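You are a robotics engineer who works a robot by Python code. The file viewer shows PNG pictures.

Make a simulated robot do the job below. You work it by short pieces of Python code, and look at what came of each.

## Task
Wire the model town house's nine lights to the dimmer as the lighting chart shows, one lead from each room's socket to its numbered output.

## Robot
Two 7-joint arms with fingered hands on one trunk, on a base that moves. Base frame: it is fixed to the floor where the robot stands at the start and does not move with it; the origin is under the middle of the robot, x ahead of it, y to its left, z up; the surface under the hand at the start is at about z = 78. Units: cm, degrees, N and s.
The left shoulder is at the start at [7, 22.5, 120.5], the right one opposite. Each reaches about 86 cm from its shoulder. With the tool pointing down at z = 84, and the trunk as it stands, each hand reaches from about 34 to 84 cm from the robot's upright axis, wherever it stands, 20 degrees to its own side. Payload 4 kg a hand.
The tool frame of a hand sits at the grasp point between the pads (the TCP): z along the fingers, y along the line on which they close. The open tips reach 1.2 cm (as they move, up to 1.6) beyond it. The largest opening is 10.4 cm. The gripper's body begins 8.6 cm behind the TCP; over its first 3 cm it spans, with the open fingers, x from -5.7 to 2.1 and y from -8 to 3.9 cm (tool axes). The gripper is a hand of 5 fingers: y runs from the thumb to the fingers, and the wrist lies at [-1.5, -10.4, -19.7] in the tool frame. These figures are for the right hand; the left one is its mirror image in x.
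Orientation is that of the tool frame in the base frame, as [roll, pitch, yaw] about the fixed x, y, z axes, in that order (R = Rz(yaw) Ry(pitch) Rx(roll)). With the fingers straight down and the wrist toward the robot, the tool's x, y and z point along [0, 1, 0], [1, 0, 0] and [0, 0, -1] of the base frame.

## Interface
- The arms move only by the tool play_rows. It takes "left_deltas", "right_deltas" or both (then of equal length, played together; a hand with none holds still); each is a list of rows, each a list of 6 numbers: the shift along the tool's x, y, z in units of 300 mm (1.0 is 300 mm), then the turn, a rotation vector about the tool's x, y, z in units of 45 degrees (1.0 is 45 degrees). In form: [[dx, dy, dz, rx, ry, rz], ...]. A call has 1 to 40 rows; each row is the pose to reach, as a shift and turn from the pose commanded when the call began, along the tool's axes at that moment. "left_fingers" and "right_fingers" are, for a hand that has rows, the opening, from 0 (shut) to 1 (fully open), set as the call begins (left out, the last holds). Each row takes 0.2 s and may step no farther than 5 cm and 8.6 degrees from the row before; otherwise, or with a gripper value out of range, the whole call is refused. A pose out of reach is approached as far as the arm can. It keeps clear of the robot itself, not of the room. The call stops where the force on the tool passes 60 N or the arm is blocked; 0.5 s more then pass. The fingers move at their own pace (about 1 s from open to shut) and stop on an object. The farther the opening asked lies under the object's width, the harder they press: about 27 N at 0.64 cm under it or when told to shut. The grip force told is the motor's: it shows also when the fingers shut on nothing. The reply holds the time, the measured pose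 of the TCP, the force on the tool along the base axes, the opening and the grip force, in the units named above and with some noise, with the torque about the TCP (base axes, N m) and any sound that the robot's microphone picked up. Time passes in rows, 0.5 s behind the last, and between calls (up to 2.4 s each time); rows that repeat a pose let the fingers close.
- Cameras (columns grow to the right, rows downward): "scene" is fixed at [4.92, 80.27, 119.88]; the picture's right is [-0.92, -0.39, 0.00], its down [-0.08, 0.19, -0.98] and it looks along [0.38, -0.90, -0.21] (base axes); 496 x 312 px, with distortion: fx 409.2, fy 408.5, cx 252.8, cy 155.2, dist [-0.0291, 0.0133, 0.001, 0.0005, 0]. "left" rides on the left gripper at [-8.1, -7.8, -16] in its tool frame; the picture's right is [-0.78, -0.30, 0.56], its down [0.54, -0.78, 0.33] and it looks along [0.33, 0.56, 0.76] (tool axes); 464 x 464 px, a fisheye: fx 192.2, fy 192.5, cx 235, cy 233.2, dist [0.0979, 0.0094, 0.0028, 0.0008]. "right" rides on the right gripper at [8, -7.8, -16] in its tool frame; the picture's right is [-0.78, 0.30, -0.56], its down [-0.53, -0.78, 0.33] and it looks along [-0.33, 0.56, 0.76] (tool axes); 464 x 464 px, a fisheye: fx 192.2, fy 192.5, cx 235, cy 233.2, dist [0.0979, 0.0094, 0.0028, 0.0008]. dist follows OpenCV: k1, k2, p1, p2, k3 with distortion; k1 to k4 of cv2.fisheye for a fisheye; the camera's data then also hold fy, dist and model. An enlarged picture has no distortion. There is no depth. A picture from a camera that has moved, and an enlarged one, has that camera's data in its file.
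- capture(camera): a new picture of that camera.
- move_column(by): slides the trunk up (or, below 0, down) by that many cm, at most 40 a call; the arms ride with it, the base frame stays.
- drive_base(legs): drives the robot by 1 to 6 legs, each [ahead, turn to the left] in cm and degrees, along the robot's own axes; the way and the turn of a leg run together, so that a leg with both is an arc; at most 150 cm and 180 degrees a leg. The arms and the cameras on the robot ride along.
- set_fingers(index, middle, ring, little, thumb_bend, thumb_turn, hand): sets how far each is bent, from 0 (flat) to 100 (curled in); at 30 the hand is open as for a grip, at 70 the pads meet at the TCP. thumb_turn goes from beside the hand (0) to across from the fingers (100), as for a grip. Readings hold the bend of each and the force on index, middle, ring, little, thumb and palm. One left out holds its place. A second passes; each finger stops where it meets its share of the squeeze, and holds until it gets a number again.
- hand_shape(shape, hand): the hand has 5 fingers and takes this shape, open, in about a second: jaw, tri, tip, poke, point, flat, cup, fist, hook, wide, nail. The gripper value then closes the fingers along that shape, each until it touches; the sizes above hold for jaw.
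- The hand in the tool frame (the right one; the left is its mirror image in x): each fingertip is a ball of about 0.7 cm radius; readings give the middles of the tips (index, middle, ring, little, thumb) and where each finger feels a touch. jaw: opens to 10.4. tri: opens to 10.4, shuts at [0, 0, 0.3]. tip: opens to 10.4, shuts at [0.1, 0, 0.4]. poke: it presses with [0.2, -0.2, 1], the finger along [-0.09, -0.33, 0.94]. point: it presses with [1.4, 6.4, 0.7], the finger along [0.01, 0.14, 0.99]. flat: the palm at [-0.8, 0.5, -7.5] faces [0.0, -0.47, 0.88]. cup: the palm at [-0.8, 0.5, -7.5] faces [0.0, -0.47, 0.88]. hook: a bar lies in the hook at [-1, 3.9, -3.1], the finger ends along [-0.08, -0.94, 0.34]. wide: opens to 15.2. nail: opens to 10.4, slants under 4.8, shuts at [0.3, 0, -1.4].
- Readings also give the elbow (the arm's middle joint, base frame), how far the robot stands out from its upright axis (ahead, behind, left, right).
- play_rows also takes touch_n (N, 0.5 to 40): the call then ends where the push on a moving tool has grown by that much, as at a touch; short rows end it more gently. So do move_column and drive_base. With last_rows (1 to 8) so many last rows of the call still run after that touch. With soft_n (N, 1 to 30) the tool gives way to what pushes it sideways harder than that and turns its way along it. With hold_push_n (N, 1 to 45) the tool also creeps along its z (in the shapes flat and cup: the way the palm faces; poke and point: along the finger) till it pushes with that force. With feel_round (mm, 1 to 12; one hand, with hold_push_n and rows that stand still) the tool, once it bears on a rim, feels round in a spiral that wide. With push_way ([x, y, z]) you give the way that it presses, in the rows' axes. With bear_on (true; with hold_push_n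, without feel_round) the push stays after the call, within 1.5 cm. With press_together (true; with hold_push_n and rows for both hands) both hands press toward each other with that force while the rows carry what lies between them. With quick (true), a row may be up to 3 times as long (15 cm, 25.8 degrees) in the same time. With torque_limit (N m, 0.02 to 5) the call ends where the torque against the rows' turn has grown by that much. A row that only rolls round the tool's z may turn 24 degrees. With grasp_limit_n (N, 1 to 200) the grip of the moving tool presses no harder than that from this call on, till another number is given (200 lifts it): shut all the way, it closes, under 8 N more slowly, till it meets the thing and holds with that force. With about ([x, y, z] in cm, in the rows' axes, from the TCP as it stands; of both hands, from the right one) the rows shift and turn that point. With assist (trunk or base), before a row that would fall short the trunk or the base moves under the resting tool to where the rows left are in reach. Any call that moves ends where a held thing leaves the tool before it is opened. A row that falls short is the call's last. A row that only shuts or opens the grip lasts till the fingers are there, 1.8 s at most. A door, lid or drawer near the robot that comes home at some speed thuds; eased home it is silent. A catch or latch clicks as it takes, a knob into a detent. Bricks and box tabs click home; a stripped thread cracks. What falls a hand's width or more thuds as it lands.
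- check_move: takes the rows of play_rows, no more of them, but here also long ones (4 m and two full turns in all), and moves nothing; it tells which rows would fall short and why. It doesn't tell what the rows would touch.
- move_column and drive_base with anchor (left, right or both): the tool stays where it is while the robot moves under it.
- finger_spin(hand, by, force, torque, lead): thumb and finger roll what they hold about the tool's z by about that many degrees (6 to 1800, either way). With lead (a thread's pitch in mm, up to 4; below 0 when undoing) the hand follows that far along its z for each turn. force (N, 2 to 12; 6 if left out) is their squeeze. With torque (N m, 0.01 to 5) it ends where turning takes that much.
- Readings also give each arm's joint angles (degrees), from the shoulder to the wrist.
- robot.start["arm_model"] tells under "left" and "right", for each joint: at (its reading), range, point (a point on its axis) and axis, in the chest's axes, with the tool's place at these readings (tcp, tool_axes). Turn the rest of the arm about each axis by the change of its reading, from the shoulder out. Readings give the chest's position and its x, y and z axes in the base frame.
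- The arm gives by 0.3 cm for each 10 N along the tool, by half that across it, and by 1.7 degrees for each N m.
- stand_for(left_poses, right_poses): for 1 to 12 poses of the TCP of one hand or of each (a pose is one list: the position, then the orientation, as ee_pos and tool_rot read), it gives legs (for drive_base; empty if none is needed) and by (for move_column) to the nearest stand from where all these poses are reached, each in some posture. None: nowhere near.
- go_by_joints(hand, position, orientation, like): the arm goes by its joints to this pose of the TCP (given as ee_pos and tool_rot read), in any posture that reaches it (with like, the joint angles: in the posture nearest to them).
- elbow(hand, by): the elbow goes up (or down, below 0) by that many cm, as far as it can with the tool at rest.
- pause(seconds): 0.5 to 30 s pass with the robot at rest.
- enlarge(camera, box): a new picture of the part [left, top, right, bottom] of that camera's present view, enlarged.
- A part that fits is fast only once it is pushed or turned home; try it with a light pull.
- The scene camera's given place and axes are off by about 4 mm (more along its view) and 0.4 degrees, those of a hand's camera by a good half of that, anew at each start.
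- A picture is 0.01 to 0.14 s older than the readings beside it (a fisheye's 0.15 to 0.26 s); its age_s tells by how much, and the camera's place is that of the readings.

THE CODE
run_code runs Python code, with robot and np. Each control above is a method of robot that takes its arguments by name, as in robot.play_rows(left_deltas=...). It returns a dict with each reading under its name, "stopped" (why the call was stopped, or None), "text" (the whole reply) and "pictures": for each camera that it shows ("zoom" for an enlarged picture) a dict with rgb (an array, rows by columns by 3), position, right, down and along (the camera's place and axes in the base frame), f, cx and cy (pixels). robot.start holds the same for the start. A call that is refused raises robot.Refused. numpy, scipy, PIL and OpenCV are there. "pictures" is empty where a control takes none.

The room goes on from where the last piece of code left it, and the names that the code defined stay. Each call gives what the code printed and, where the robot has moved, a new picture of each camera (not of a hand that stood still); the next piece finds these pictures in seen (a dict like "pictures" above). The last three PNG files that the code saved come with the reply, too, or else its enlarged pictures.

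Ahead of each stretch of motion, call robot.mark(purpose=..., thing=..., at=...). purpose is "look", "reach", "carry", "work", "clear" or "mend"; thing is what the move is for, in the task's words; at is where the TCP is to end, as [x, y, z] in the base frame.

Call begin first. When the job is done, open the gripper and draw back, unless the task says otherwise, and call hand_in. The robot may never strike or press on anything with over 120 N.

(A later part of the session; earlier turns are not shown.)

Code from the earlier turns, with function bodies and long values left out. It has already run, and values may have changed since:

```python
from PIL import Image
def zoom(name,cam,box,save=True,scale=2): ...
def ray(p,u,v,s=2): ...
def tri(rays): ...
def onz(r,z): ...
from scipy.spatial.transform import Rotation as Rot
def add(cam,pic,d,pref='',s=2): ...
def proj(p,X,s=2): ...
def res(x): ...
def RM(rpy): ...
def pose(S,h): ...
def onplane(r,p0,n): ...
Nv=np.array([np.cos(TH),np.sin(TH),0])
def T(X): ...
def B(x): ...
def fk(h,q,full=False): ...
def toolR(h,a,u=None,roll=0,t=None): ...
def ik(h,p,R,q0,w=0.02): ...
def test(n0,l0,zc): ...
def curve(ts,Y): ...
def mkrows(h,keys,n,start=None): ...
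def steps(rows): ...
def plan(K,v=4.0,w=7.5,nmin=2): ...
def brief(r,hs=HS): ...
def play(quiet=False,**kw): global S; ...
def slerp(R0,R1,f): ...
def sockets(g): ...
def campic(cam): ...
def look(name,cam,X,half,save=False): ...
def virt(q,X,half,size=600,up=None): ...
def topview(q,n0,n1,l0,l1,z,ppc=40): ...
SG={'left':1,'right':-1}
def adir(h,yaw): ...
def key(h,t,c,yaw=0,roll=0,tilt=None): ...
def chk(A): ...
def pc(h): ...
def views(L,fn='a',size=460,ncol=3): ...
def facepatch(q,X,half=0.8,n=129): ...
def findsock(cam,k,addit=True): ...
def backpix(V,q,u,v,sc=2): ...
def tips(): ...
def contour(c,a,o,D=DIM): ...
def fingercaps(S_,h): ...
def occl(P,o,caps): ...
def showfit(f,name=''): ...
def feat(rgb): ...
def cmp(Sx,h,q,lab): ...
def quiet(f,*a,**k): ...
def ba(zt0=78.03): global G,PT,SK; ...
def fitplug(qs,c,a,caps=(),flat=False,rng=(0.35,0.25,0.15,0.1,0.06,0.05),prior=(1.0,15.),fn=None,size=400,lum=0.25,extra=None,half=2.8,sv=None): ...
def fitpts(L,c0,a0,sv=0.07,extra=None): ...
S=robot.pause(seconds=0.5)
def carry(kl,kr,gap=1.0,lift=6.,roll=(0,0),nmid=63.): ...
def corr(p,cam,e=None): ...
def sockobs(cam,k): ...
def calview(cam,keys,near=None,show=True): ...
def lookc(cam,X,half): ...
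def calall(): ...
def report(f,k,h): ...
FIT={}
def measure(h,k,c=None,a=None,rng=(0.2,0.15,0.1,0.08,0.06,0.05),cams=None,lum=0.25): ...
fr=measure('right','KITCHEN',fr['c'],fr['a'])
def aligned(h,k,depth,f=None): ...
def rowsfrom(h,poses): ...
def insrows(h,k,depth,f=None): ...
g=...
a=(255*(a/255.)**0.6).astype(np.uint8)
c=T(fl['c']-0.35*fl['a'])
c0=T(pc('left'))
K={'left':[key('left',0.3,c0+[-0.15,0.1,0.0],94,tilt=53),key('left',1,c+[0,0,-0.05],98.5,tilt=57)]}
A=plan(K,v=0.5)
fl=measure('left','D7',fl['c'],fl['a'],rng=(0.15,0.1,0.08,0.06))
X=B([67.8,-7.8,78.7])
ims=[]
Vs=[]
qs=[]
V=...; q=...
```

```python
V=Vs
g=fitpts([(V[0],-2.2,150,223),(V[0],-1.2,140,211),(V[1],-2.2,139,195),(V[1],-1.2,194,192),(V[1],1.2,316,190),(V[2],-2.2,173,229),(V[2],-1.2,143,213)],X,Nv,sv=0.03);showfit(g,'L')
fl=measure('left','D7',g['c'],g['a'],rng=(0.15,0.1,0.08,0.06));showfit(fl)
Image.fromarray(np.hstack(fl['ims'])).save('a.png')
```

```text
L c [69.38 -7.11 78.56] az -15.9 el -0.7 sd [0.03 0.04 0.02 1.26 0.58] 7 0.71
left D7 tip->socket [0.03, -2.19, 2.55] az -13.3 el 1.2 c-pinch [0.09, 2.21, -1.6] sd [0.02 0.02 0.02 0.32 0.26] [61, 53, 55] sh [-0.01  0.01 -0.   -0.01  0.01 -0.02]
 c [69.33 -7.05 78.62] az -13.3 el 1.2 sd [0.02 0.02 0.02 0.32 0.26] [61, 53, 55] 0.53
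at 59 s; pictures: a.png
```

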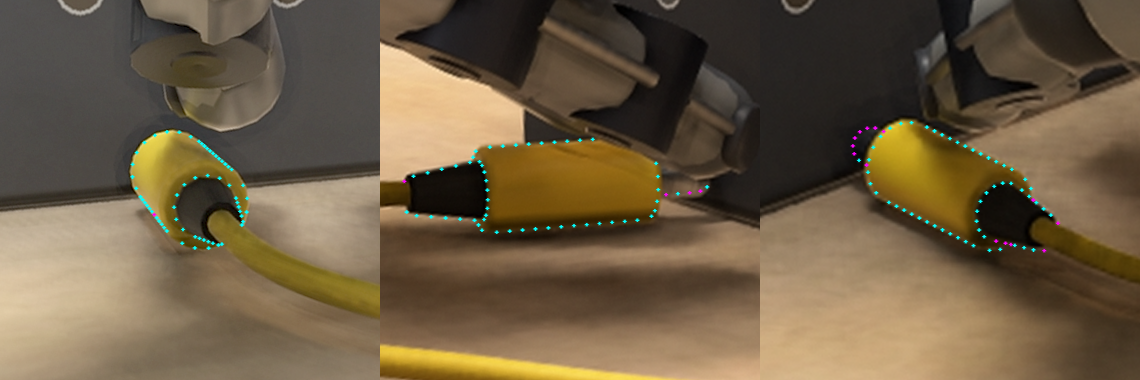

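```python
fr=measure('right','KITCHEN',fr['c'],fr['a'],rng=(0.15,0.1,0.08,0.06))
p0,R0=pose(S,'right');p1,R1=aligned('right','KITCHEN',-0.4)
rows=rowsfrom('right',[(p0+(p1-p0)*w,slerp(R0,R1,w)) for w in(0.2,0.55,0.85,1)])
robot.mark(purpose='work',thing='yellow lead into the Kitchen socket',at=p1.tolist())
def follow(h,pR0):
    """predict the held plug after the hand has moved"""
    p0,R0=pR0;p,R=pose(S,h);f=FIT[h];Q=R@R0.T;return p+Q@(f['c']-p0),Q@f['a']
play(quiet=True,right_deltas=rows,right_fingers=0,grasp_limit_n=18);print(S['stopped'],S['right_gripper_force'],S['right_touch'])
tips();calall()
fr=measure('right','KITCHEN',*follow('right',(p0,R0)))
Image.fromarray(np.hstack(fr['ims'])).save('a.png')
```

```text
right KITCHEN tip->socket [1.96, -0.0, 0.26] az 0.3 el -2.5 c-pinch [-0.69, -0.02, -0.21] sd [0.02 0.03 0.02 0.71 0.29] [52, 41, 29] sh [-0.01  0.01  0.    0.    0.02 -0.02]
None 7.9 [[0.21, 0.51, 0.53], None, None, None, [0.15, -0.62, 0.39]]
left pc [69.26 -9.28 80.25] tips [[-0.12, 1.55, 0.43], [-0.03, -1.75, 0.34]] ff [0.0, 0.0, 0.0, 0.0, 0.1, 0.0] bend [62.0, 93.0, 95.0, 96.0, 63.0, 100.0]
right pc [ 69.66 -30.84  81.86] tips [[0.13, 1.03, 0.36], [0.15, -1.11, 0.2]] ff [7.0, 0.0, 0.0, 0.0, 7.1, 0.1] bend [67.0, 100.0, 100.0, 100.0, 66.0, 100.0]
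scene D1(-0.01,-0.03) D2(0.01,-0.02) D6(-0.00,-0.01) D7(-0.02,-0.01) res 0.1
left D1(0.01,0.03) D6(0.01,0.00) KITC(-0.07,-0.05) PARL(0.03,-0.09) NURS(-0.12,-0.03) res 0.5
right D6(0.02,-0.12) D7(-0.01,-0.11) D8(-0.03,-0.10) D9(-0.04,-0.09) D2(-0.01,-0.10) D3(-0.01,-0.09) HALL(-0.09,-0.04) LAND(-0.08,-0.03) res 0.2
right KITCHEN tip->socket [0.41, -0.07, 0.01] az -3.2 el 0.2 c-pinch [-0.76, 0.11, -0.45] sd [0.02 0.03 0.02 0.75 0.29] [45, 41, 26] sh [-0.    0.01  0.   -0.    0.   -0.02]
at 60 s; pictures: scene, right, a.png
```

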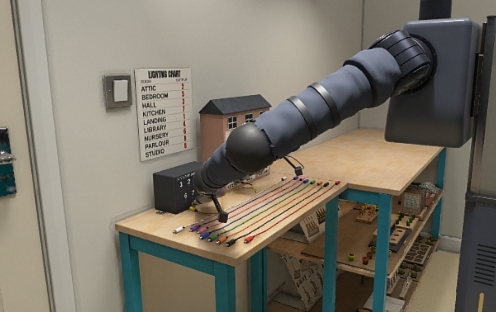

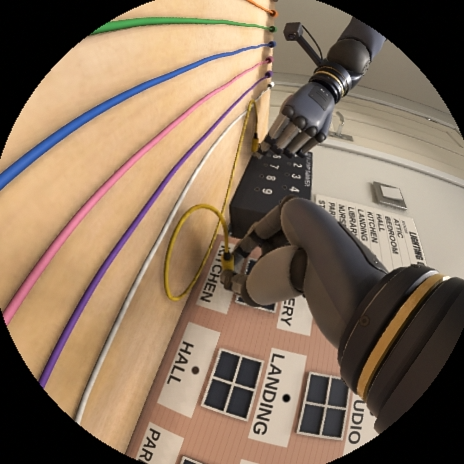

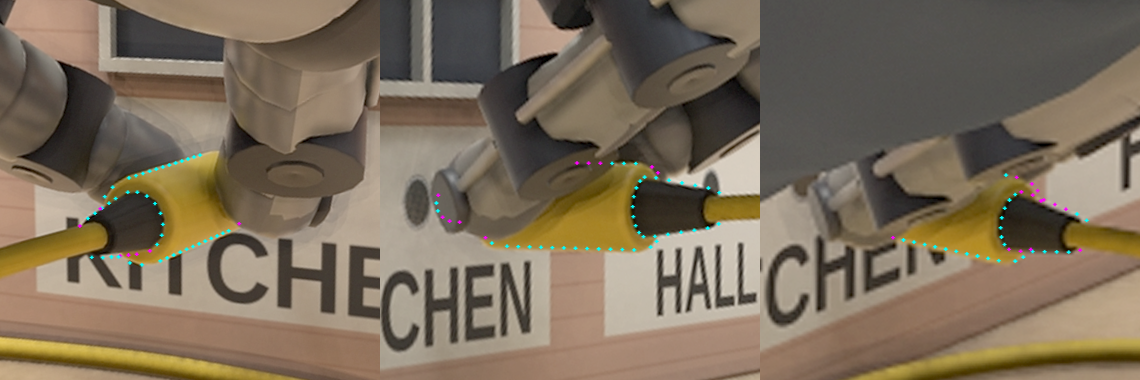

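```python
p0,R0=pose(S,'right')
ds=[0.05,0.2,0.35,0.5];Ps=[aligned('right','KITCHEN',d) for d in ds]
prev=(p0,R0)
def rel(a,b): return np.r_[a[1].T@(b[0]-a[0])/30,np.degrees(Rot.from_matrix(a[1].T@b[1]).as_rotvec())/45].tolist()
for d,P_ in zip(ds,Ps):
    rows=[rel(prev,P_)]*3
    if d==ds[0]:rows=[rel(prev,aligned('right','KITCHEN',-0.25))]+rows
    play(quiet=True,right_deltas=rows);prev=P_
    Fm=[l for l in S['text'].split('\n') if 'mean' in l or 'sound' in l]
    print(d,S['stopped'],'pc',T(pc('right')),'F',T(S['right_wrist_force']),S['right_finger forces'],S.get('right_touch'),Fm)
    if np.linalg.norm(S['right_wrist_force'])>3.5 or S['stopped']:break
calall()
fr=measure('right','KITCHEN',*follow('right',(p0,R0)))
Image.fromarray(np.hstack(fr['ims'])).save('a.png')
```

```text
0.05 stopped in row 4 (right hand): the held thing left the tool; the commanded pose is now the measured one pc [ 70.05 -30.89  81.81] F [ 0.89 -0.46 -0.2 ] [0.0, 0.0, 0.0, 0.0, 0.0, 0.0] None ['left_mean force: [-0.19, 0.12, 0.21]', 'right_mean force: [-0.6, -0.67, -0.24]']
scene D1(-0.01,-0.03) D2(0.01,-0.02) D6(-0.00,-0.01) D7(-0.02,-0.01) res 0.1
left D1(0.01,0.03) D6(0.01,0.00) KITC(-0.06,-0.05) HALL(-0.03,-0.08) PARL(0.04,-0.10) NURS(-0.12,-0.03) res 0.4
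right D6(-0.24,0.03) D7(-0.24,0.03) D8(-0.24,0.03) D9(-0.22,0.04) D2(-0.24,0.02) D3(-0.22,0.03) HALL(-0.20,0.06) LAND(-0.19,0.06) res 0.1
right KITCHEN tip->socket [-0.06, -0.22, -0.02] az -0.2 el 2.2 c-pinch [-0.68, 0.19, -0.45] sd [0.03 0.04 0.02 1.05 0.76] [10, 16, 4] sh [-0.    0.01  0.   -0.01 -0.01  0.  ]
at 61 s; pictures: scene, right, a.png
```

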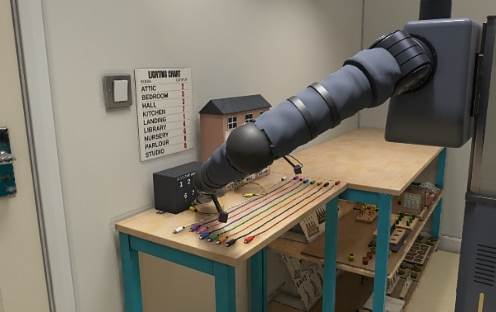

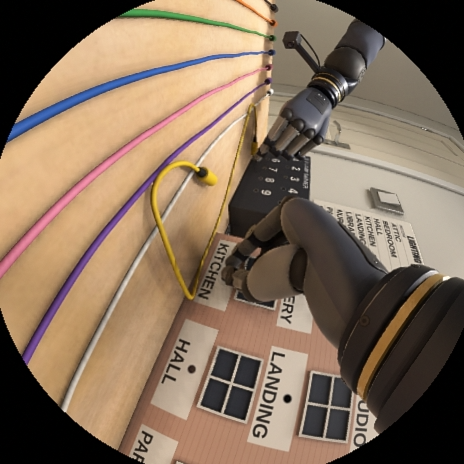

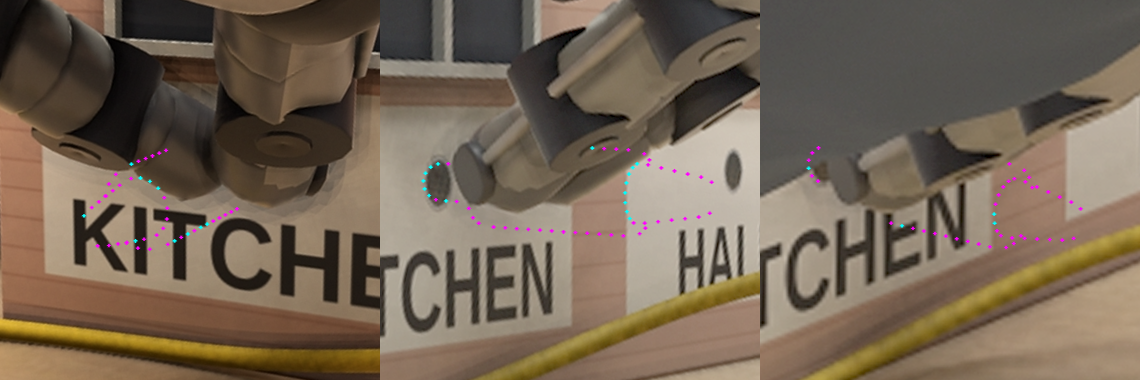

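```python
fl=measure('left','D7',FIT['left']['c'],FIT['left']['a'],rng=(0.3,0.2,0.1,0.08,0.06));showfit(fl)
def yawof(h,a):a=T(a);return np.degrees(np.arctan2(a[0],SG[h]*a[1]))
c=T(fl['c']-1.87*fl['a']);yw=yawof('left',fl['a']);print(c,yw)
K={'left':[key('left',0.25,[68.6,-8.5,80.7],100,tilt=54),key('left',0.6,[c[0],c[1],80.2],yw),key('left',0.8,[c[0],c[1],79.2],yw),key('left',1,[c[0],c[1],78.55],yw)]}
A=plan(K,v=0.7)
robot.mark(purpose='mend',thing='left plug of the yellow lead',at=K['left'][-1][1].tolist())
play(quiet=True,**A,left_fingers=0.105,touch_n=1.8);print(S['stopped'],S.get('left_touch'),S['left_joint angles'])
tips();calall()
fl=measure('left','D7',fl['c'],fl['a'],rng=(0.2,0.1,0.08,0.06));showfit(fl)
Image.fromarray(np.hstack(fl['ims'])).save('a.png')
```

```text
left D7 tip->socket [0.03, -2.2, 2.54] az -13.3 el 1.2 c-pinch [0.08, 2.24, -1.61] sd [0.02 0.02 0.02 0.32 0.25] [60, 50, 54] sh [-0.01 -0.   -0.   -0.    0.01 -0.01]
 c [69.33 -7.04 78.64] az -13.3 el 1.2 sd [0.02 0.02 0.02 0.32 0.25] [60, 50, 54] 0.54
[67.51 -6.61 78.6 ] 103.31342885623616
stopped in row 12 (left hand): the force on the tool changed by as much as was asked; the commanded pose now lies on the row's line, as far along as the tool got [[-0.3, 1.41, 1.26], None, None, None, None] [53.4, 50.5, -83.4, 77.0, -36.1, 22.7, 32.0]
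left pc [67.5  -6.68 78.81] tips [[-0.05, 1.25, 0.29], [0.07, -1.37, 0.35]] ff [0.8, 0.0, 0.1, 0.1, 0.1, 0.1] bend [65.0, 93.0, 95.0, 96.0, 66.0, 100.0]
right pc [ 70.04 -30.9   81.82] tips [[0.12, 0.28, 0.37], [-0.24, -0.48, 0.18]] ff [0.1, 0.0, 0.0, 0.0, 0.0, 0.1] bend [70.0, 100.0, 100.0, 100.0, 71.0, 100.0]
scene D1(-0.01,-0.03) D6(-0.00,-0.01) KITC(-0.04,-0.02) res 0.2
left D1(-0.05,0.05) KITC(-0.13,-0.05) HALL(-0.08,-0.09) PARL(-0.00,-0.12) NURS(-0.19,-0.02) res 0.5
right D6(-0.23,0.05) D7(-0.23,0.06) D8(-0.23,0.06) D9(-0.21,0.06) D1(-0.21,0.04) D2(-0.23,0.05) D3(-0.21,0.05) HALL(-0.20,0.08) LAND(-0.19,0.08) res 0.2
left D7 tip->socket [-0.02, -2.16, 2.53] az -14.7 el 1.2 c-pinch [1.89, -0.34, -0.16] sd [0.02 0.03 0.02 1.19 0.54] [13, 36, 10] sh [-0.01 -0.01 -0.    0.02  0.01 -0.01]
 c [69.39 -7.03 78.65] az -14.7 el 1.2 sd [0.02 0.03 0.02 1.19 0.54] [13, 36, 10] 0.32
at 65 s; pictures: scene, left, a.png
```

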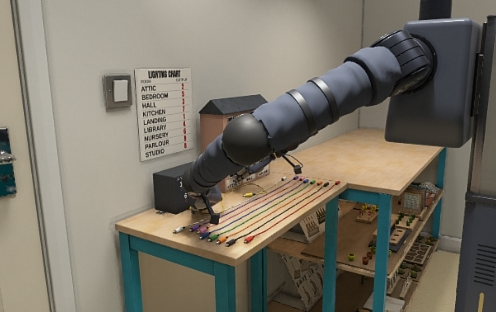

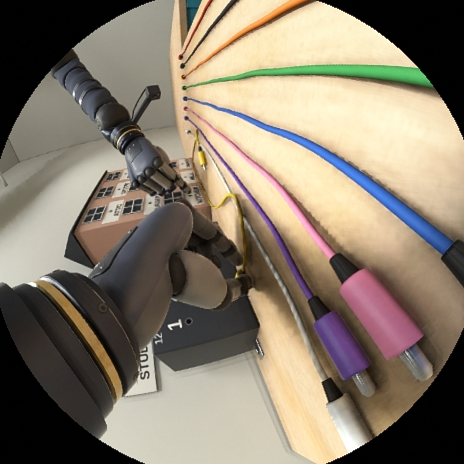

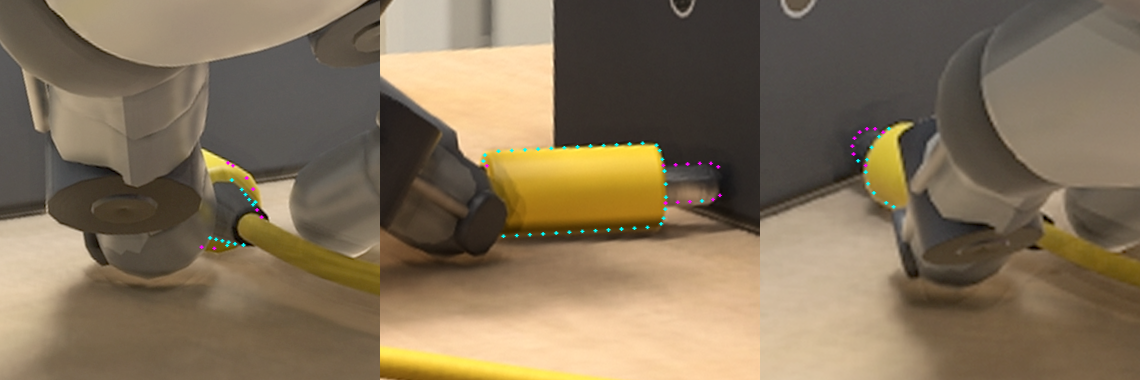

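```python
play(quiet=True,left_deltas=[[0]*6]*5,left_fingers=0,grasp_limit_n=5.5);print(S['stopped'],S.get('left_touch'),S['left_gripper_width'],S['left_gripper_force'])
tips()
fl=measure('left','D7',fl['c'],fl['a'],rng=(0.2,0.1,0.08,0.06));showfit(fl)
Image.fromarray(np.hstack(fl['ims'])).save('a.png')
```

```text
None [[-0.22, 0.15, 0.86], None, None, None, [-0.16, -0.55, 0.7]] 0.0 3.5
left pc [67.47 -6.66 78.83] tips [[-0.23, 0.51, 0.42], [-0.05, -0.94, 0.43]] ff [6.0, 0.0, 0.0, 0.0, 4.6, 0.1] bend [68.0, 97.0, 99.0, 100.0, 70.0, 100.0]
right pc [ 70.02 -30.88  81.84] tips [[0.12, 0.28, 0.37], [-0.24, -0.48, 0.18]] ff [0.0, 0.1, 0.0, 0.0, 0.1, 0.1] bend [70.0, 100.0, 100.0, 100.0, 71.0, 100.0]
left D7 tip->socket [0.0, -1.93, 2.36] az -20.9 el 4.2 c-pinch [1.97, -0.38, -0.13] sd [0.05 0.06 0.03 2.06 0.67] [0, 32, 7] sh [-0.   -0.    0.   -0.01  0.    0.02]
 c [69.44 -7.04 78.71] az -20.9 el 4.2 sd [0.05 0.06 0.03 2.06 0.67] [0, 32, 7] 0.45
at 67 s; pictures: scene, left, a.png
```

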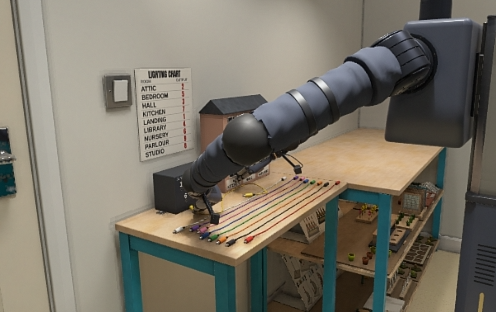

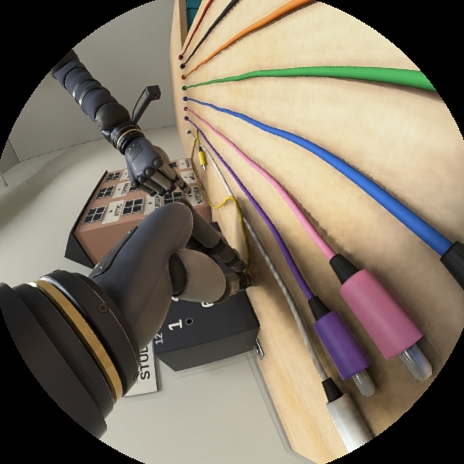

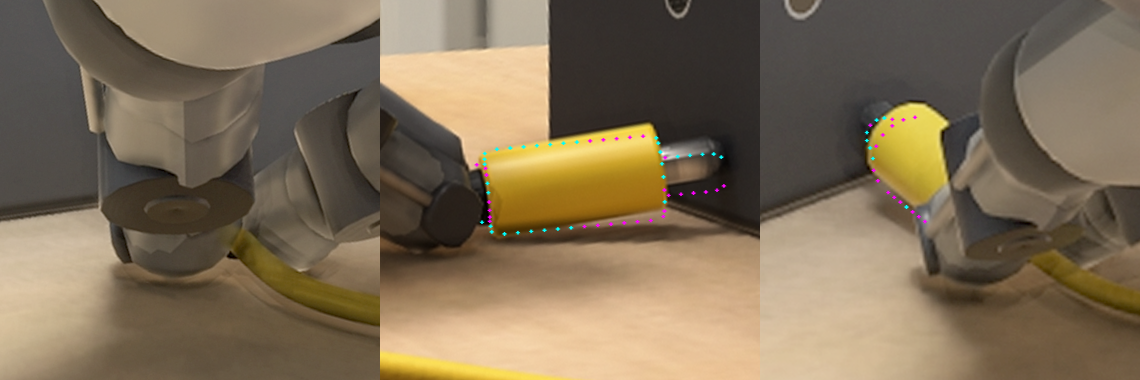

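```python
c=T(B([69.36,-7.04,78.6])-0.4*B([0.97,-0.24,0]));yw=103.5
K={'left':[key('left',0.3,[67.5,-6.65,79.05],yw),key('left',0.7,[c[0],c[1],79.05],yw),key('left',1,[c[0],c[1],78.55],yw)]}
A=plan(K,v=0.5)
play(quiet=True,**A,left_fingers=0.165,touch_n=1.8);print(S['stopped'],S.get('left_touch'))
tips();calall()
fl=measure('left','D7',B([69.36,-7.04,78.63]),B([0.97,-0.24,0]),rng=(0.3,0.2,0.1,0.08,0.06));showfit(fl)
Image.fromarray(np.hstack(fl['ims'])).save('a.png')
```

```text
stopped in row 3 (left hand): the force on the tool changed by as much as was asked; the commanded pose now lies on the row's line, as far along as the tool got None
left pc [67.46 -6.67 78.85] tips [[-0.05, 1.65, 0.42], [-0.06, -1.74, 0.28]] ff [0.1, 0.0, 0.1, 0.1, 0.0, 0.0] bend [63.0, 93.0, 96.0, 96.0, 63.0, 100.0]
right pc [ 70.06 -30.9   81.82] tips [[0.12, 0.28, 0.37], [-0.24, -0.48, 0.18]] ff [0.0, 0.0, 0.0, 0.0, 0.1, 0.1] bend [70.0, 100.0, 100.0, 100.0, 71.0, 100.0]
scene D1(-0.01,-0.03) D6(-0.00,-0.01) KITC(-0.04,-0.02) res 0.2
left D1(-0.05,0.05) KITC(-0.11,-0.06) HALL(-0.06,-0.09) PARL(0.04,-0.12) NURS(-0.18,-0.03) res 0.6
right D6(-0.24,0.05) D7(-0.24,0.06) D8(-0.25,0.06) D9(-0.23,0.06) D1(-0.23,0.05) D2(-0.25,0.05) D3(-0.23,0.06) HALL(-0.22,0.08) LAND(-0.21,0.08) res 0.2
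left D7 tip->socket [-0.09, -2.14, 2.55] az -16.3 el 0.9 c-pinch [2.01, -0.32, -0.21] sd [0.02 0.03 0.02 1.14 0.56] [14, 36, 8] sh [-0.01 -0.01 -0.    0.02  0.01 -0.02]
 c [69.47 -7.   78.64] az -16.3 el 0.9 sd [0.02 0.03 0.02 1.14 0.56] [14, 36, 8] 0.30
at 68 s; pictures: scene, left, a.png
```

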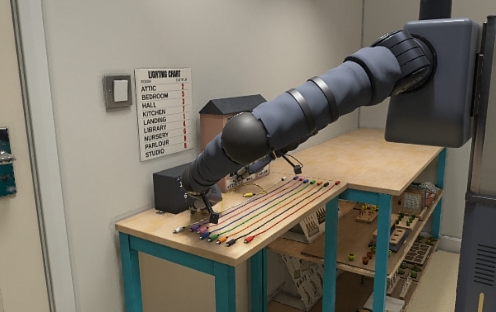

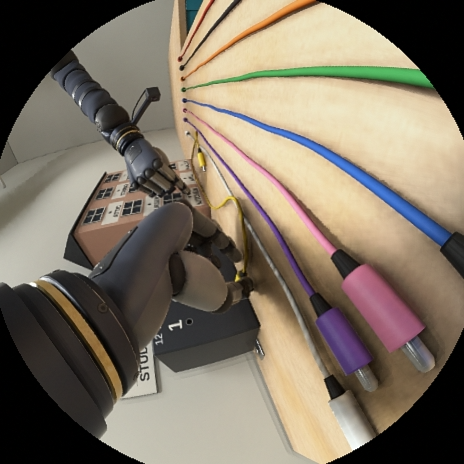

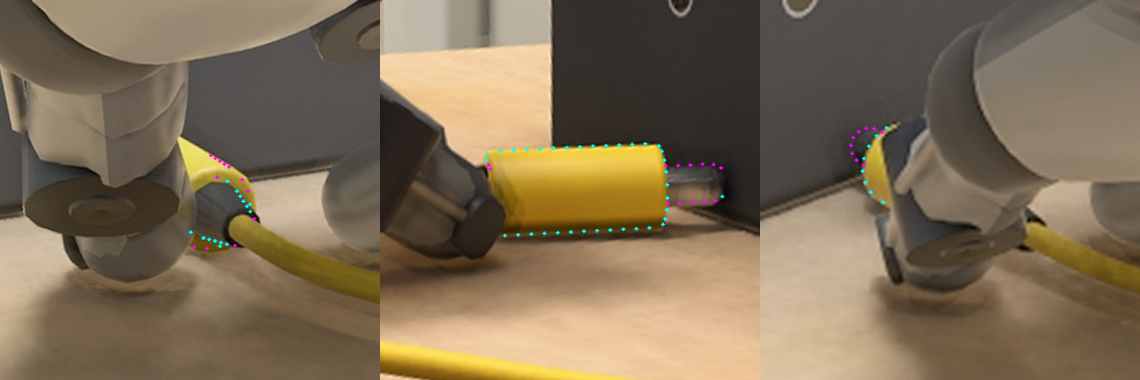

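```python
c=T(B([69.42,-7.02,78.6])-0.45*B([0.965,-0.26,0]));yw=104.5
K={'left':[key('left',0.15,[67.7,-6.65,79.0],yw),key('left',0.65,[c[0],c[1],79.02],yw),key('left',1,[c[0],c[1],78.55],yw)]}
A=plan(K,v=0.5)
play(quiet=True,**A,touch_n=2.2);print(S['stopped'],S.get('left_touch'));tips()
if abs(T(pc('left'))[0]-c[0])<0.3 and T(pc('left'))[2]<78.97:
    play(quiet=True,left_deltas=[[0]*6]*5,left_fingers=0,grasp_limit_n=5);print(S['stopped'],S.get('left_touch'),S['left_gripper_width'],S['left_gripper_force']);tips()
calall()
fl=measure('left','D7',B([69.42,-7.02,78.63]),B([0.965,-0.26,0]),rng=(0.3,0.2,0.1,0.08,0.06));showfit(fl)
Image.fromarray(np.hstack(fl['ims'])).save('a.png')
```

```text
stopped in row 7 (left hand): the force on the tool changed by as much as was asked; the commanded pose now lies on the row's line, as far along as the tool got [[-0.32, 1.63, 1.34], None, None, None, None]
left pc [69.05 -6.94 78.9 ] tips [[0.04, 1.4, 0.47], [-0.06, -1.74, 0.28]] ff [1.3, 0.0, 0.1, 0.0, 0.1, 0.0] bend [62.0, 93.0, 95.0, 96.0, 63.0, 100.0]
right pc [ 70.02 -30.89  81.83] tips [[0.12, 0.28, 0.37], [-0.24, -0.48, 0.18]] ff [0.0, 0.1, 0.0, 0.1, 0.0, 0.1] bend [70.0, 100.0, 100.0, 100.0, 71.0, 100.0]
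None [[-0.14, 0.67, 0.85], None, None, None, [-0.18, -0.78, 0.41]] 0.46 5.2
left pc [69.04 -6.95 78.93] tips [[-0.12, 0.98, 0.55], [-0.03, -1.26, 0.31]] ff [7.2, 0.1, 0.0, 0.1, 4.6, 0.0] bend [66.0, 98.0, 100.0, 100.0, 66.0, 100.0]
right pc [ 70.03 -30.9   81.85] tips [[0.12, 0.28, 0.37], [-0.24, -0.48, 0.18]] ff [0.0, 0.0, 0.0, 0.0, 0.1, 0.0] bend [70.0, 100.0, 100.0, 100.0, 71.0, 100.0]
scene D6(-0.00,-0.01) KITC(-0.05,-0.02) res 0.1
left D1(0.01,0.01) KITC(0.19,-0.02) HALL(0.37,-0.04) PARL(0.54,-0.05) NURS(0.13,-0.07) res 0.4
right D6(-0.20,0.05) D7(-0.21,0.05) D8(-0.21,0.06) D9(-0.20,0.06) D1(-0.19,0.04) D2(-0.21,0.05) D3(-0.19,0.06) HALL(-0.19,0.08) LAND(-0.18,0.09) res 0.1
left D7 tip->socket [0.02, -2.13, 2.63] az -17.1 el -0.6 c-pinch [0.34, -0.02, -0.31] sd [0.02 0.03 0.02 0.78 0.34] [42, 30, 12] sh [ 0.01  0.02  0.   -0.03 -0.    0.01]
 c [69.37 -6.97 78.62] az -17.1 el -0.6 sd [0.02 0.03 0.02 0.78 0.34] [42, 30, 12] 0.31
at 71 s; pictures: scene, left, a.png
```

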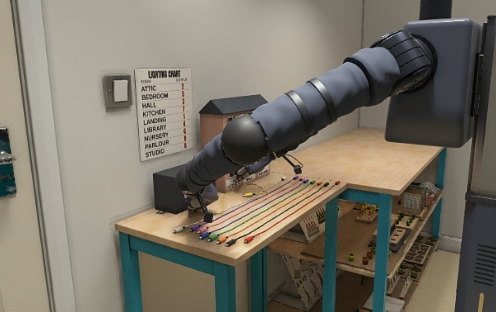

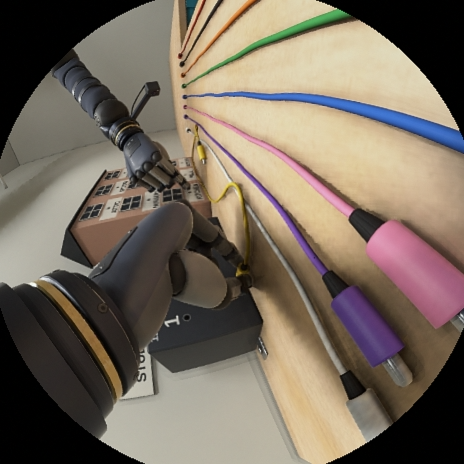

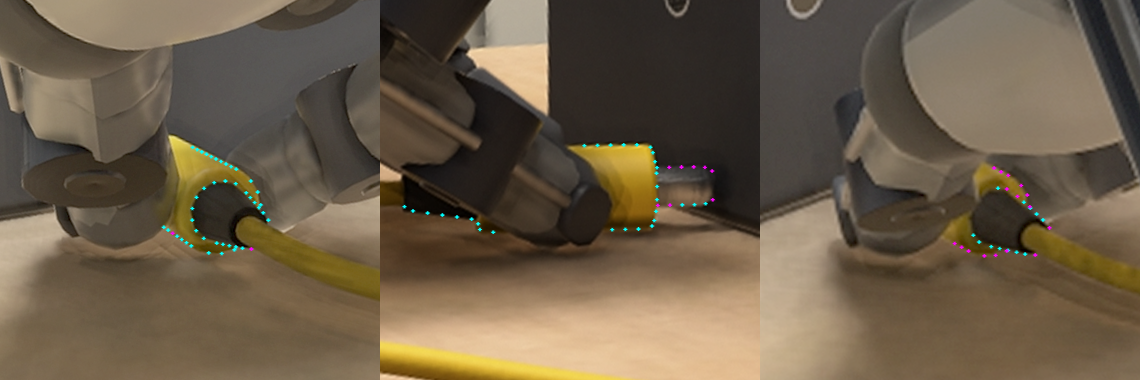

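```python
p0,R0=pose(S,'left');p1,R1=aligned('left','D7',-0.45)
K={'left':[(0.35,p0+B([-0.7,-0.3,1.2]),slerp(R0,R1,0.2)),(0.75,p1+B([-0.4,0.2,0]),slerp(R0,R1,0.9)),(1,p1,R1)]}
A=plan(K,v=1.0)
robot.mark(purpose='carry',thing='yellow lead to output 7',at=p1.tolist())
play(quiet=True,**A,left_fingers=0,grasp_limit_n=8);print(S['stopped'],S.get('left_touch'),S['left_gripper_force'],S['left_joint angles']);tips()
calall()
fl=measure('left','D7',*follow('left',(p0,R0)))
Image.fromarray(np.hstack(fl['ims'])).save('a.png')
```

```text
None [[-0.1, 0.46, 0.46], None, None, None, [-0.22, -0.74, 0.38]] 3.4 [73.5, 47.2, -111.9, 88.9, -33.7, -8.2, 52.2]
left pc [68.54 -9.7  81.44] tips [[-0.03, 0.88, 0.47], [-0.13, -1.28, 0.33]] ff [3.8, 0.1, 0.1, 0.1, 3.8, 0.0] bend [67.0, 98.0, 100.0, 100.0, 67.0, 100.0]
right pc [ 70.06 -30.9   81.82] tips [[0.12, 0.28, 0.37], [-0.24, -0.48, 0.18]] ff [0.0, 0.0, 0.0, 0.1, 0.0, 0.0] bend [70.0, 100.0, 100.0, 100.0, 71.0, 100.0]
scene D1(-0.01,-0.03) D2(0.01,-0.02) D3(-0.01,-0.02) D6(-0.00,-0.01) D7(-0.02,-0.01) KITC(-0.04,-0.01) res 0.1
left D1(0.06,0.08) D6(0.08,0.09) NURS(0.47,-0.08) res 0.6
right D7(-0.22,0.05) D8(-0.22,0.05) D9(-0.21,0.05) D2(-0.22,0.04) D3(-0.21,0.04) HALL(-0.20,0.07) LAND(-0.19,0.07) res 0.1
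left D7 tip->socket [0.54, -0.05, 0.07] az -0.2 el -0.3 c-pinch [0.21, 0.02, -0.28] sd [0.03 0.03 0.02 0.83 0.43] [39, 22, 10] sh [ 0.01  0.02 -0.01 -0.02 -0.03 -0.01]
at 74 s; pictures: scene, left, a.png
```

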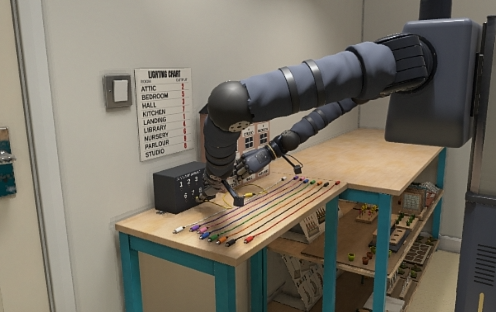

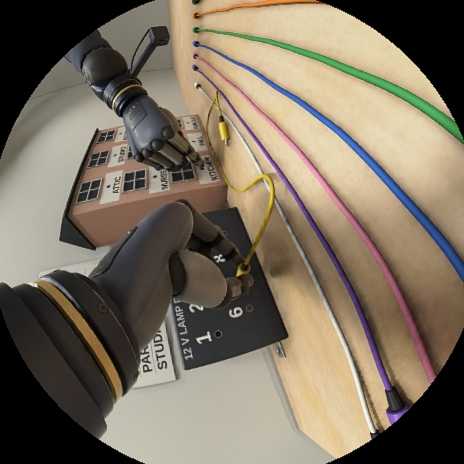

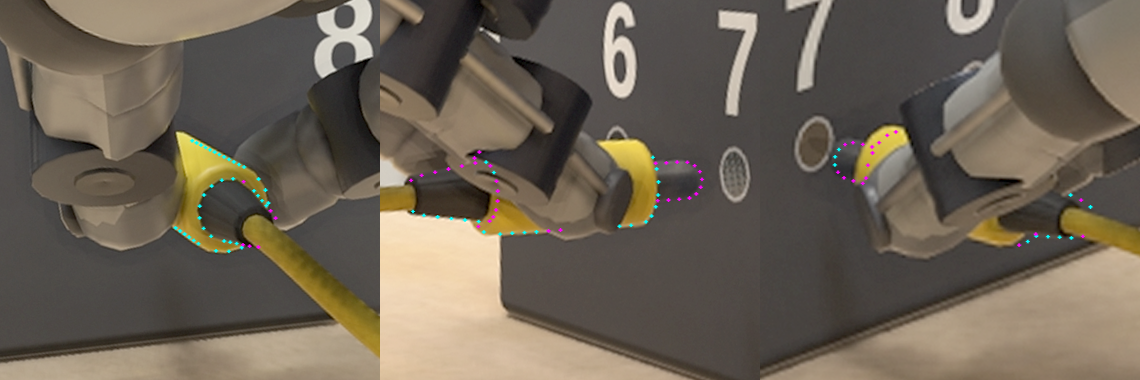

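```python
p0,R0=pose(S,'left');f0=dict(FIT['left'])
ds=[0.1,0.25,0.4,0.55,0.7,0.85,1.0];Ps=[aligned('left','D7',d,f0) for d in ds];Pm=aligned('left','D7',-0.25,f0)
prev=(p0,R0);dprev=-0.54;ims=[]
robot.mark(purpose='work',thing='yellow lead into output 7',at=Ps[-1][0].tolist())
for i,(d,P_) in enumerate(zip(ds,Ps)):
    rows=[rel(prev,P_)]*3
    if i==0:rows=[rel(prev,Pm)]+rows
    play(quiet=True,left_deltas=rows);prev=P_
    print(d,S['stopped'],'pc',T(pc('left')),'F',T(S['left_mean force']),S['left_finger forces'][::4],[l for l in S['text'].split('\n') if 'sound' in l or 'hear' in l])
    quiet(calall);f=FIT['left'];f=measure('left','D7',f['c']+Nv*(d-dprev)*0.8,f['a']);dprev=d;ims.append(f['ims'][1])
    depth=-T(SK['D7']-f['c']-2.15*f['a'])[0]
    if d-depth>0.22 or S['stopped'] or abs(f['a'][2])>0.08:break
Image.fromarray(np.hstack(ims[-3:]+[f['ims'][0]])).save('a.png')
```

```text
0.1 None pc [69.12 -9.89 81.48] F [-0.85 -0.16 -0.41] [3.8, 3.6] []
left D7 tip->socket [-0.12, 0.0, -0.01] az 1.6 el 0.9 c-pinch [0.29, 0.09, -0.27] sd [0.03 0.02 0.02 0.62 0.36] [33, 33, 25] sh [ 0.02  0.02 -0.01 -0.02 -0.03 -0.01]
0.25 None pc [69.14 -9.79 81.47] F [-2.14 -0.46 -0.15] [6.8, 6.3] []
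left D7 tip->socket [-0.22, -0.0, 0.0] az 1.5 el 1.0 c-pinch [0.38, 0.0, -0.28] sd [0.03 0.03 0.02 0.73 0.38] [34, 30, 20] sh [ 0.01  0.03 -0.01 -0.02 -0.02 -0.02]
0.4 None pc [69.39 -9.85 81.46] F [-2.94 -1.13  0.24] [8.3, 7.5] []
left D7 tip->socket [-0.29, 0.03, 0.01] az 1.2 el 0.7 c-pinch [0.19, 0.05, -0.27] sd [0.03 0.03 0.02 0.74 0.42] [36, 27, 24] sh [ 0.01  0.03 -0.01 -0.02 -0.02 -0.02]
0.55 None pc [69.44 -9.88 81.45] F [-4.23 -0.14  0.14] [8.6, 7.8] []
left D7 tip->socket [-0.33, -0.03, 0.02] az 2.9 el 0.8 c-pinch [0.2, 0.06, -0.28] sd [0.03 0.03 0.02 0.73 0.41] [33, 28, 20] sh [ 0.01  0.02 -0.01 -0.02 -0.02 -0.01]
0.7 None pc [69.52 -9.81 81.51] F [-5.24 -0.98 -0.13] [8.8, 7.9] []
left D7 tip->socket [-0.39, 0.01, 0.01] az 1.7 el 1.5 c-pinch [0.18, -0.0, -0.35] sd [0.03 0.03 0.02 0.72 0.39] [38, 25, 20] sh [ 0.    0.03 -0.01 -0.03 -0.01 -0.02]
at 78 s; pictures: scene, left, a.png
```

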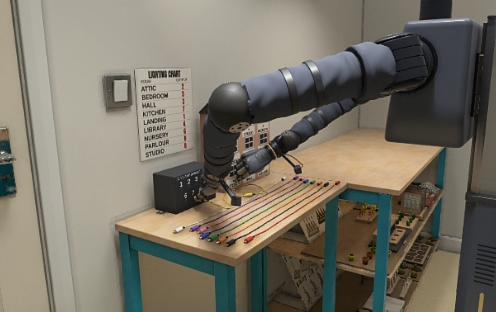

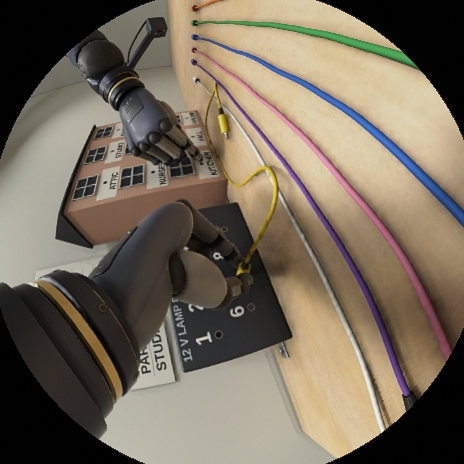

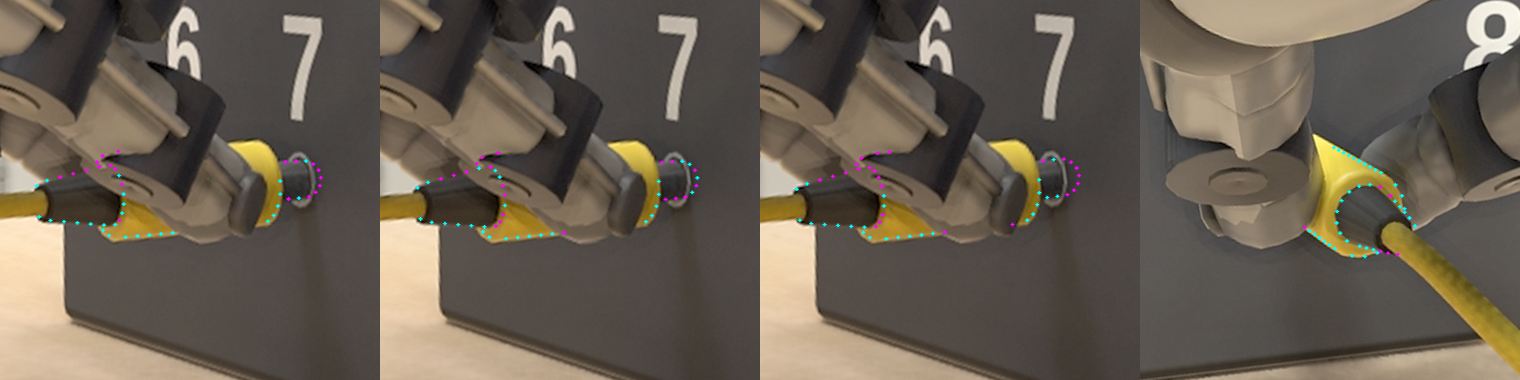

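```python
ims=[];tot=0.7
for i in range(7):
    R=pose(S,'left')[1];row=np.r_[R.T@Nv*0.17/30,0,0,0].tolist();tot+=0.17
    play(quiet=True,left_deltas=[row]*3,grasp_limit_n=11)
    print('%.2f'%tot,S['stopped'],'pc',T(pc('left')),'F',T(S['left_mean force']),S['left_finger forces'][::4],[l for l in S['text'].split('\n') if not l.startswith(('t:','left_','right_','trunk','robot x','stands','chest','left j','right j'))])
    quiet(calall);f=FIT['left'];f=measure('left','D7',f['c']+Nv*0.1,f['a'],rng=(0.3,0.2,0.1,0.08,0.06,0.05));ims.append(f['ims'][1])
    depth=-T(SK['D7']-f['c']-2.15*f['a'])[0]
    if depth>0.88 or S['stopped'] or abs(f['a'][2])>0.09 or T(f['c']-pc('left'))[2]<-0.5:break
Image.fromarray(np.hstack(ims[-3:]+[f['ims'][0]])).save('a.png')
```

```text
0.87 None pc [69.53 -9.88 81.39] F [-6.65  0.06  0.26] [11.1, 11.1] []
left D7 tip->socket [-0.47, 0.0, -0.0] az 1.2 el 3.6 c-pinch [0.24, 0.1, -0.29] sd [0.03 0.03 0.02 0.71 0.44] [35, 26, 19] sh [ 0.01  0.04 -0.01 -0.02 -0.02 -0.03]
1.04 None pc [69.62 -9.9  81.36] F [-7.77  0.74  0.78] [10.9, 11.6] []
left D7 tip->socket [-0.51, -0.02, 0.02] az 3.3 el 2.7 c-pinch [0.19, 0.06, -0.25] sd [0.03 0.03 0.02 0.75 0.42] [32, 22, 19] sh [ 0.01  0.03 -0.   -0.03 -0.01 -0.01]
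1.21 None pc [69.72 -9.99 81.46] F [-9.85  0.75  1.43] [11.0, 12.1] []
left D7 tip->socket [-0.41, -0.31, -0.15] az 7.8 el 6.2 c-pinch [0.02, 0.28, -0.31] sd [0.03 0.04 0.03 1.55 0.97] [30, 18, 21] sh [ 0.01  0.02 -0.01 -0.01 -0.01 -0.02]
at 80 s; pictures: scene, a.png
```

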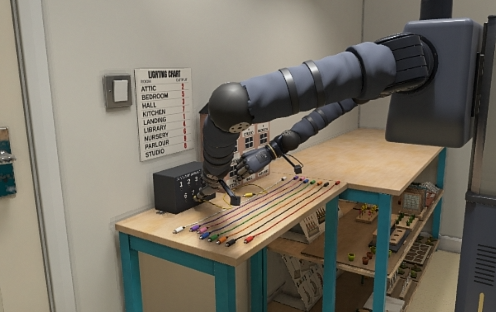

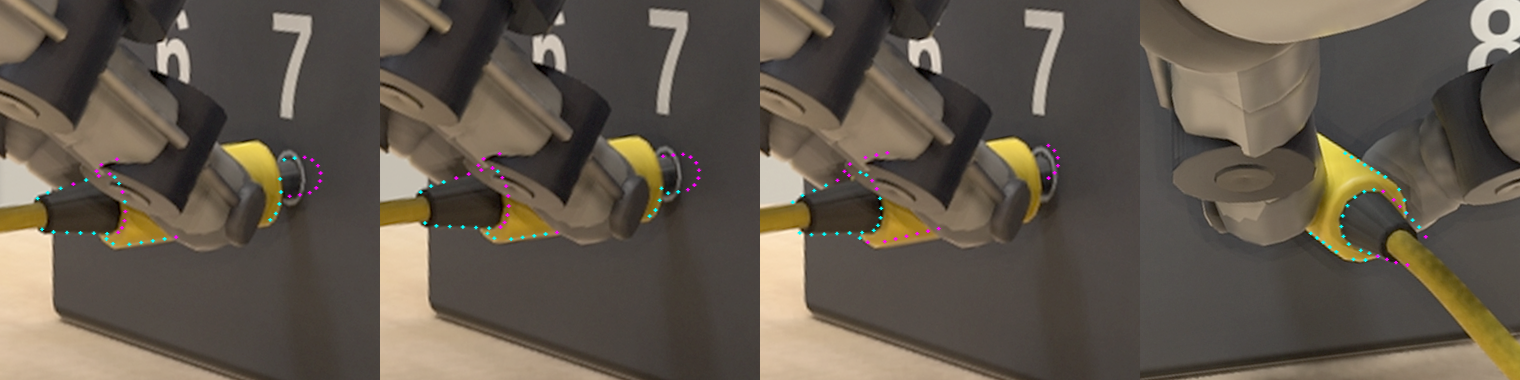

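```python
def measin(h,k,depth,a=None,cams=None,lum=0.25):
    """fit a plug whose pin is in socket k"""
    cams=cams or [h,'right' if h=='left' else 'left','scene'];a=Nv if a is None else a
    qs=[lookc(cam,SK[k]-1.5*Nv,3.6) for cam in cams];caps=fingercaps(S,'left')+fingercaps(S,'right')
    def ex(c,a_):
        m=c+a_*((SK[k]+0.15*Nv-c)@Nv)/(a_@Nv);return T(m-SK[k])[1:]/0.03
    f=fitplug(qs,SK[k]+a*(depth-2.15),a,caps=caps,rng=(0.25,0.15,0.1,0.08,0.06,0.05),size=380,half=2.6,lum=lum,prior=(0.6,6.),extra=ex)
    f['depth']=-T(SK[k]-f['c']-2.15*f['a'])[0];FIT[h]=f;report(f,k,h);return f
def extra_lines():return [l for l in S['text'].split('\n') if not l.startswith(('t:','left_','right_','trunk','robot x','stands','chest','left j','right j'))]
f=measin('left','D7',0.6,B([1,0.03,0.07]));ims=[f['ims'][1]]
for i in range(6):
    R=pose(S,'left')[1];a=T(f['a']);v=np.array([0.19,np.clip(a[1]*1.0,-.06,.06),np.clip(a[2]*1.2+0.02,-.1,.12)]);tot+=0.19
    row=np.r_[R.T@B(v)/30,0,0,0].tolist()
    play(quiet=True,left_deltas=[row]*3,grasp_limit_n=14)
    print('%.2f'%tot,v,S['stopped'],'pc',T(pc('left')),'F',T(S['left_mean force']),S['left_finger forces'][::4],extra_lines())
    quiet(calall);f=measin('left','D7',f['depth']+0.1,f['a']);ims.append(f['ims'][1])
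    if f['depth']>0.9 or S['stopped'] or abs(f['a'][2])>0.15 or extra_lines():break
Image.fromarray(np.hstack(ims[-3:]+[f['ims'][0]])).save('a.png')
```

```text
left D7 tip->socket [-0.45, -0.03, -0.01] az 3.4 el 4.0 c-pinch [0.04, 0.16, -0.37] sd [0.03 0.02 0.02 0.58 0.47] [34, 19, 19] sh [-0.    0.02 -0.02 -0.   -0.02 -0.03]
1.40 [0.19 0.06 0.1 ] None pc [69.79 -9.95 81.61] F [-9.03  0.47  0.63] [13.5, 15.0] []
left D7 tip->socket [-0.48, -0.02, 0.02] az 4.9 el 1.9 c-pinch [-0.0, 0.05, -0.47] sd [0.02 0.02 0.01 0.51 0.33] [32, 41, 17] sh [ 0.    0.01 -0.01  0.03 -0.01 -0.03]
1.59 [0.19 0.06 0.06] stopped in row 3 (left hand): the held thing left the tool; the commanded pose is now the measured one pc [ 70.42 -10.5   81.92] F [-6.79 -3.28  2.51] [0.0, 0.1] ['stopped in row 3 (left hand): the held thing left the tool; the commanded pose is now the measured one']
left D7 tip->socket [-0.56, -0.01, -0.04] az -5.7 el 2.7 c-pinch [-0.55, 0.99, -0.76] sd [0.03 0.02 0.02 0.38 0.28] [26, 38, 43] sh [-0.04 -0.01 -0.01 -0.    0.01 -0.  ]
at 82 s; pictures: scene, left, a.png
```

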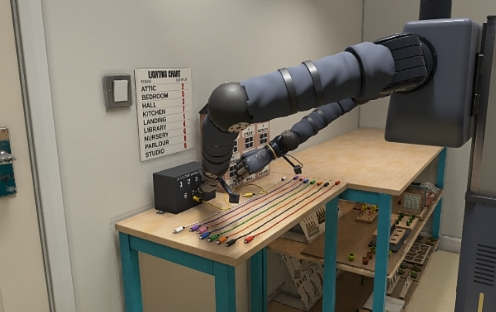

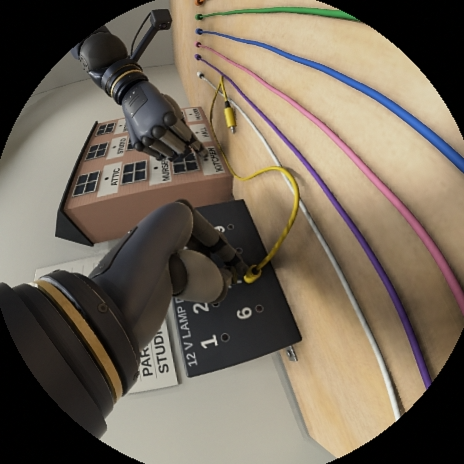

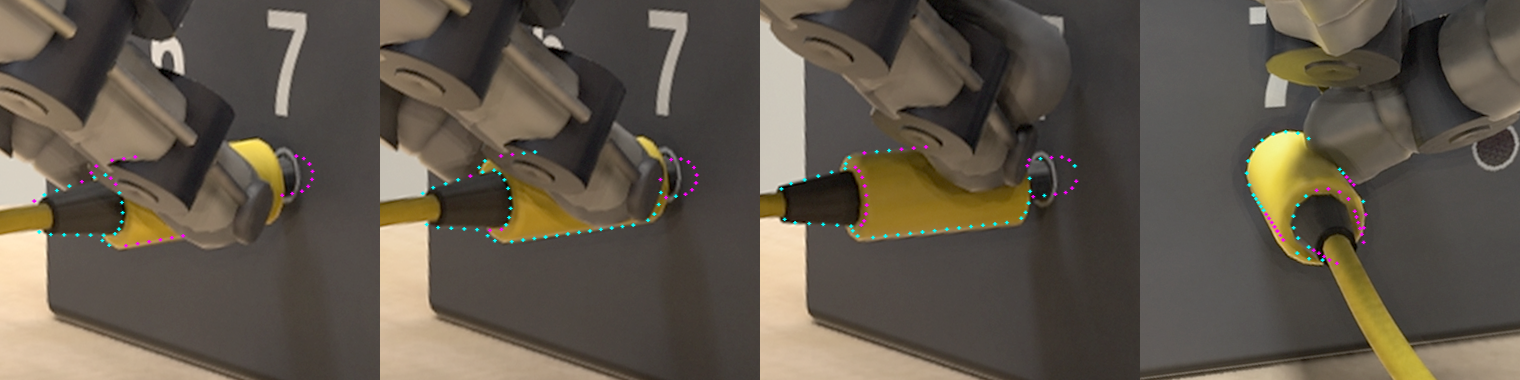

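```python
s=T(SK['D7'])
K={'left':[key('left',0.35,[70.0,-10.4,82.6],90),key('left',1,[67.7,s[1]+0.15,82.5],90)]}
robot.mark(purpose='work',thing='yellow lead into output 7',at=K['left'][-1][1].tolist())
play(quiet=True,**plan(K,v=0.9));print(S['stopped']);tips()
quiet(calall);f=measin('left','D7',0.55,B([1,-0.05,0.04]))
Image.fromarray(np.hstack(f['ims'])).save('a.png')
```

```text
None
left pc [67.95 -9.41 82.46] tips [[-0.32, -0.16, 0.24], [0.66, 0.1, 0.06]] ff [0.0, 0.0, 0.0, 0.0, 0.0, 0.0] bend [72.0, 96.0, 98.0, 99.0, 70.0, 100.0]
right pc [ 70.08 -31.03  81.91] tips [[0.12, 0.28, 0.37], [-0.24, -0.48, 0.18]] ff [0.0, 0.0, 0.0, 0.1, 0.0, 0.1] bend [70.0, 100.0, 100.0, 100.0, 71.0, 100.0]
left D7 tip->socket [-0.54, 0.01, -0.03] az -4.3 el 2.4 c-pinch [1.9, -0.18, -1.29] sd [0.02 0.02 0.01 0.33 0.23] [42, 52, 52] sh [-0.02 -0.01  0.   -0.01  0.02  0.  ]
at 84 s; pictures: scene, left, a.png
```

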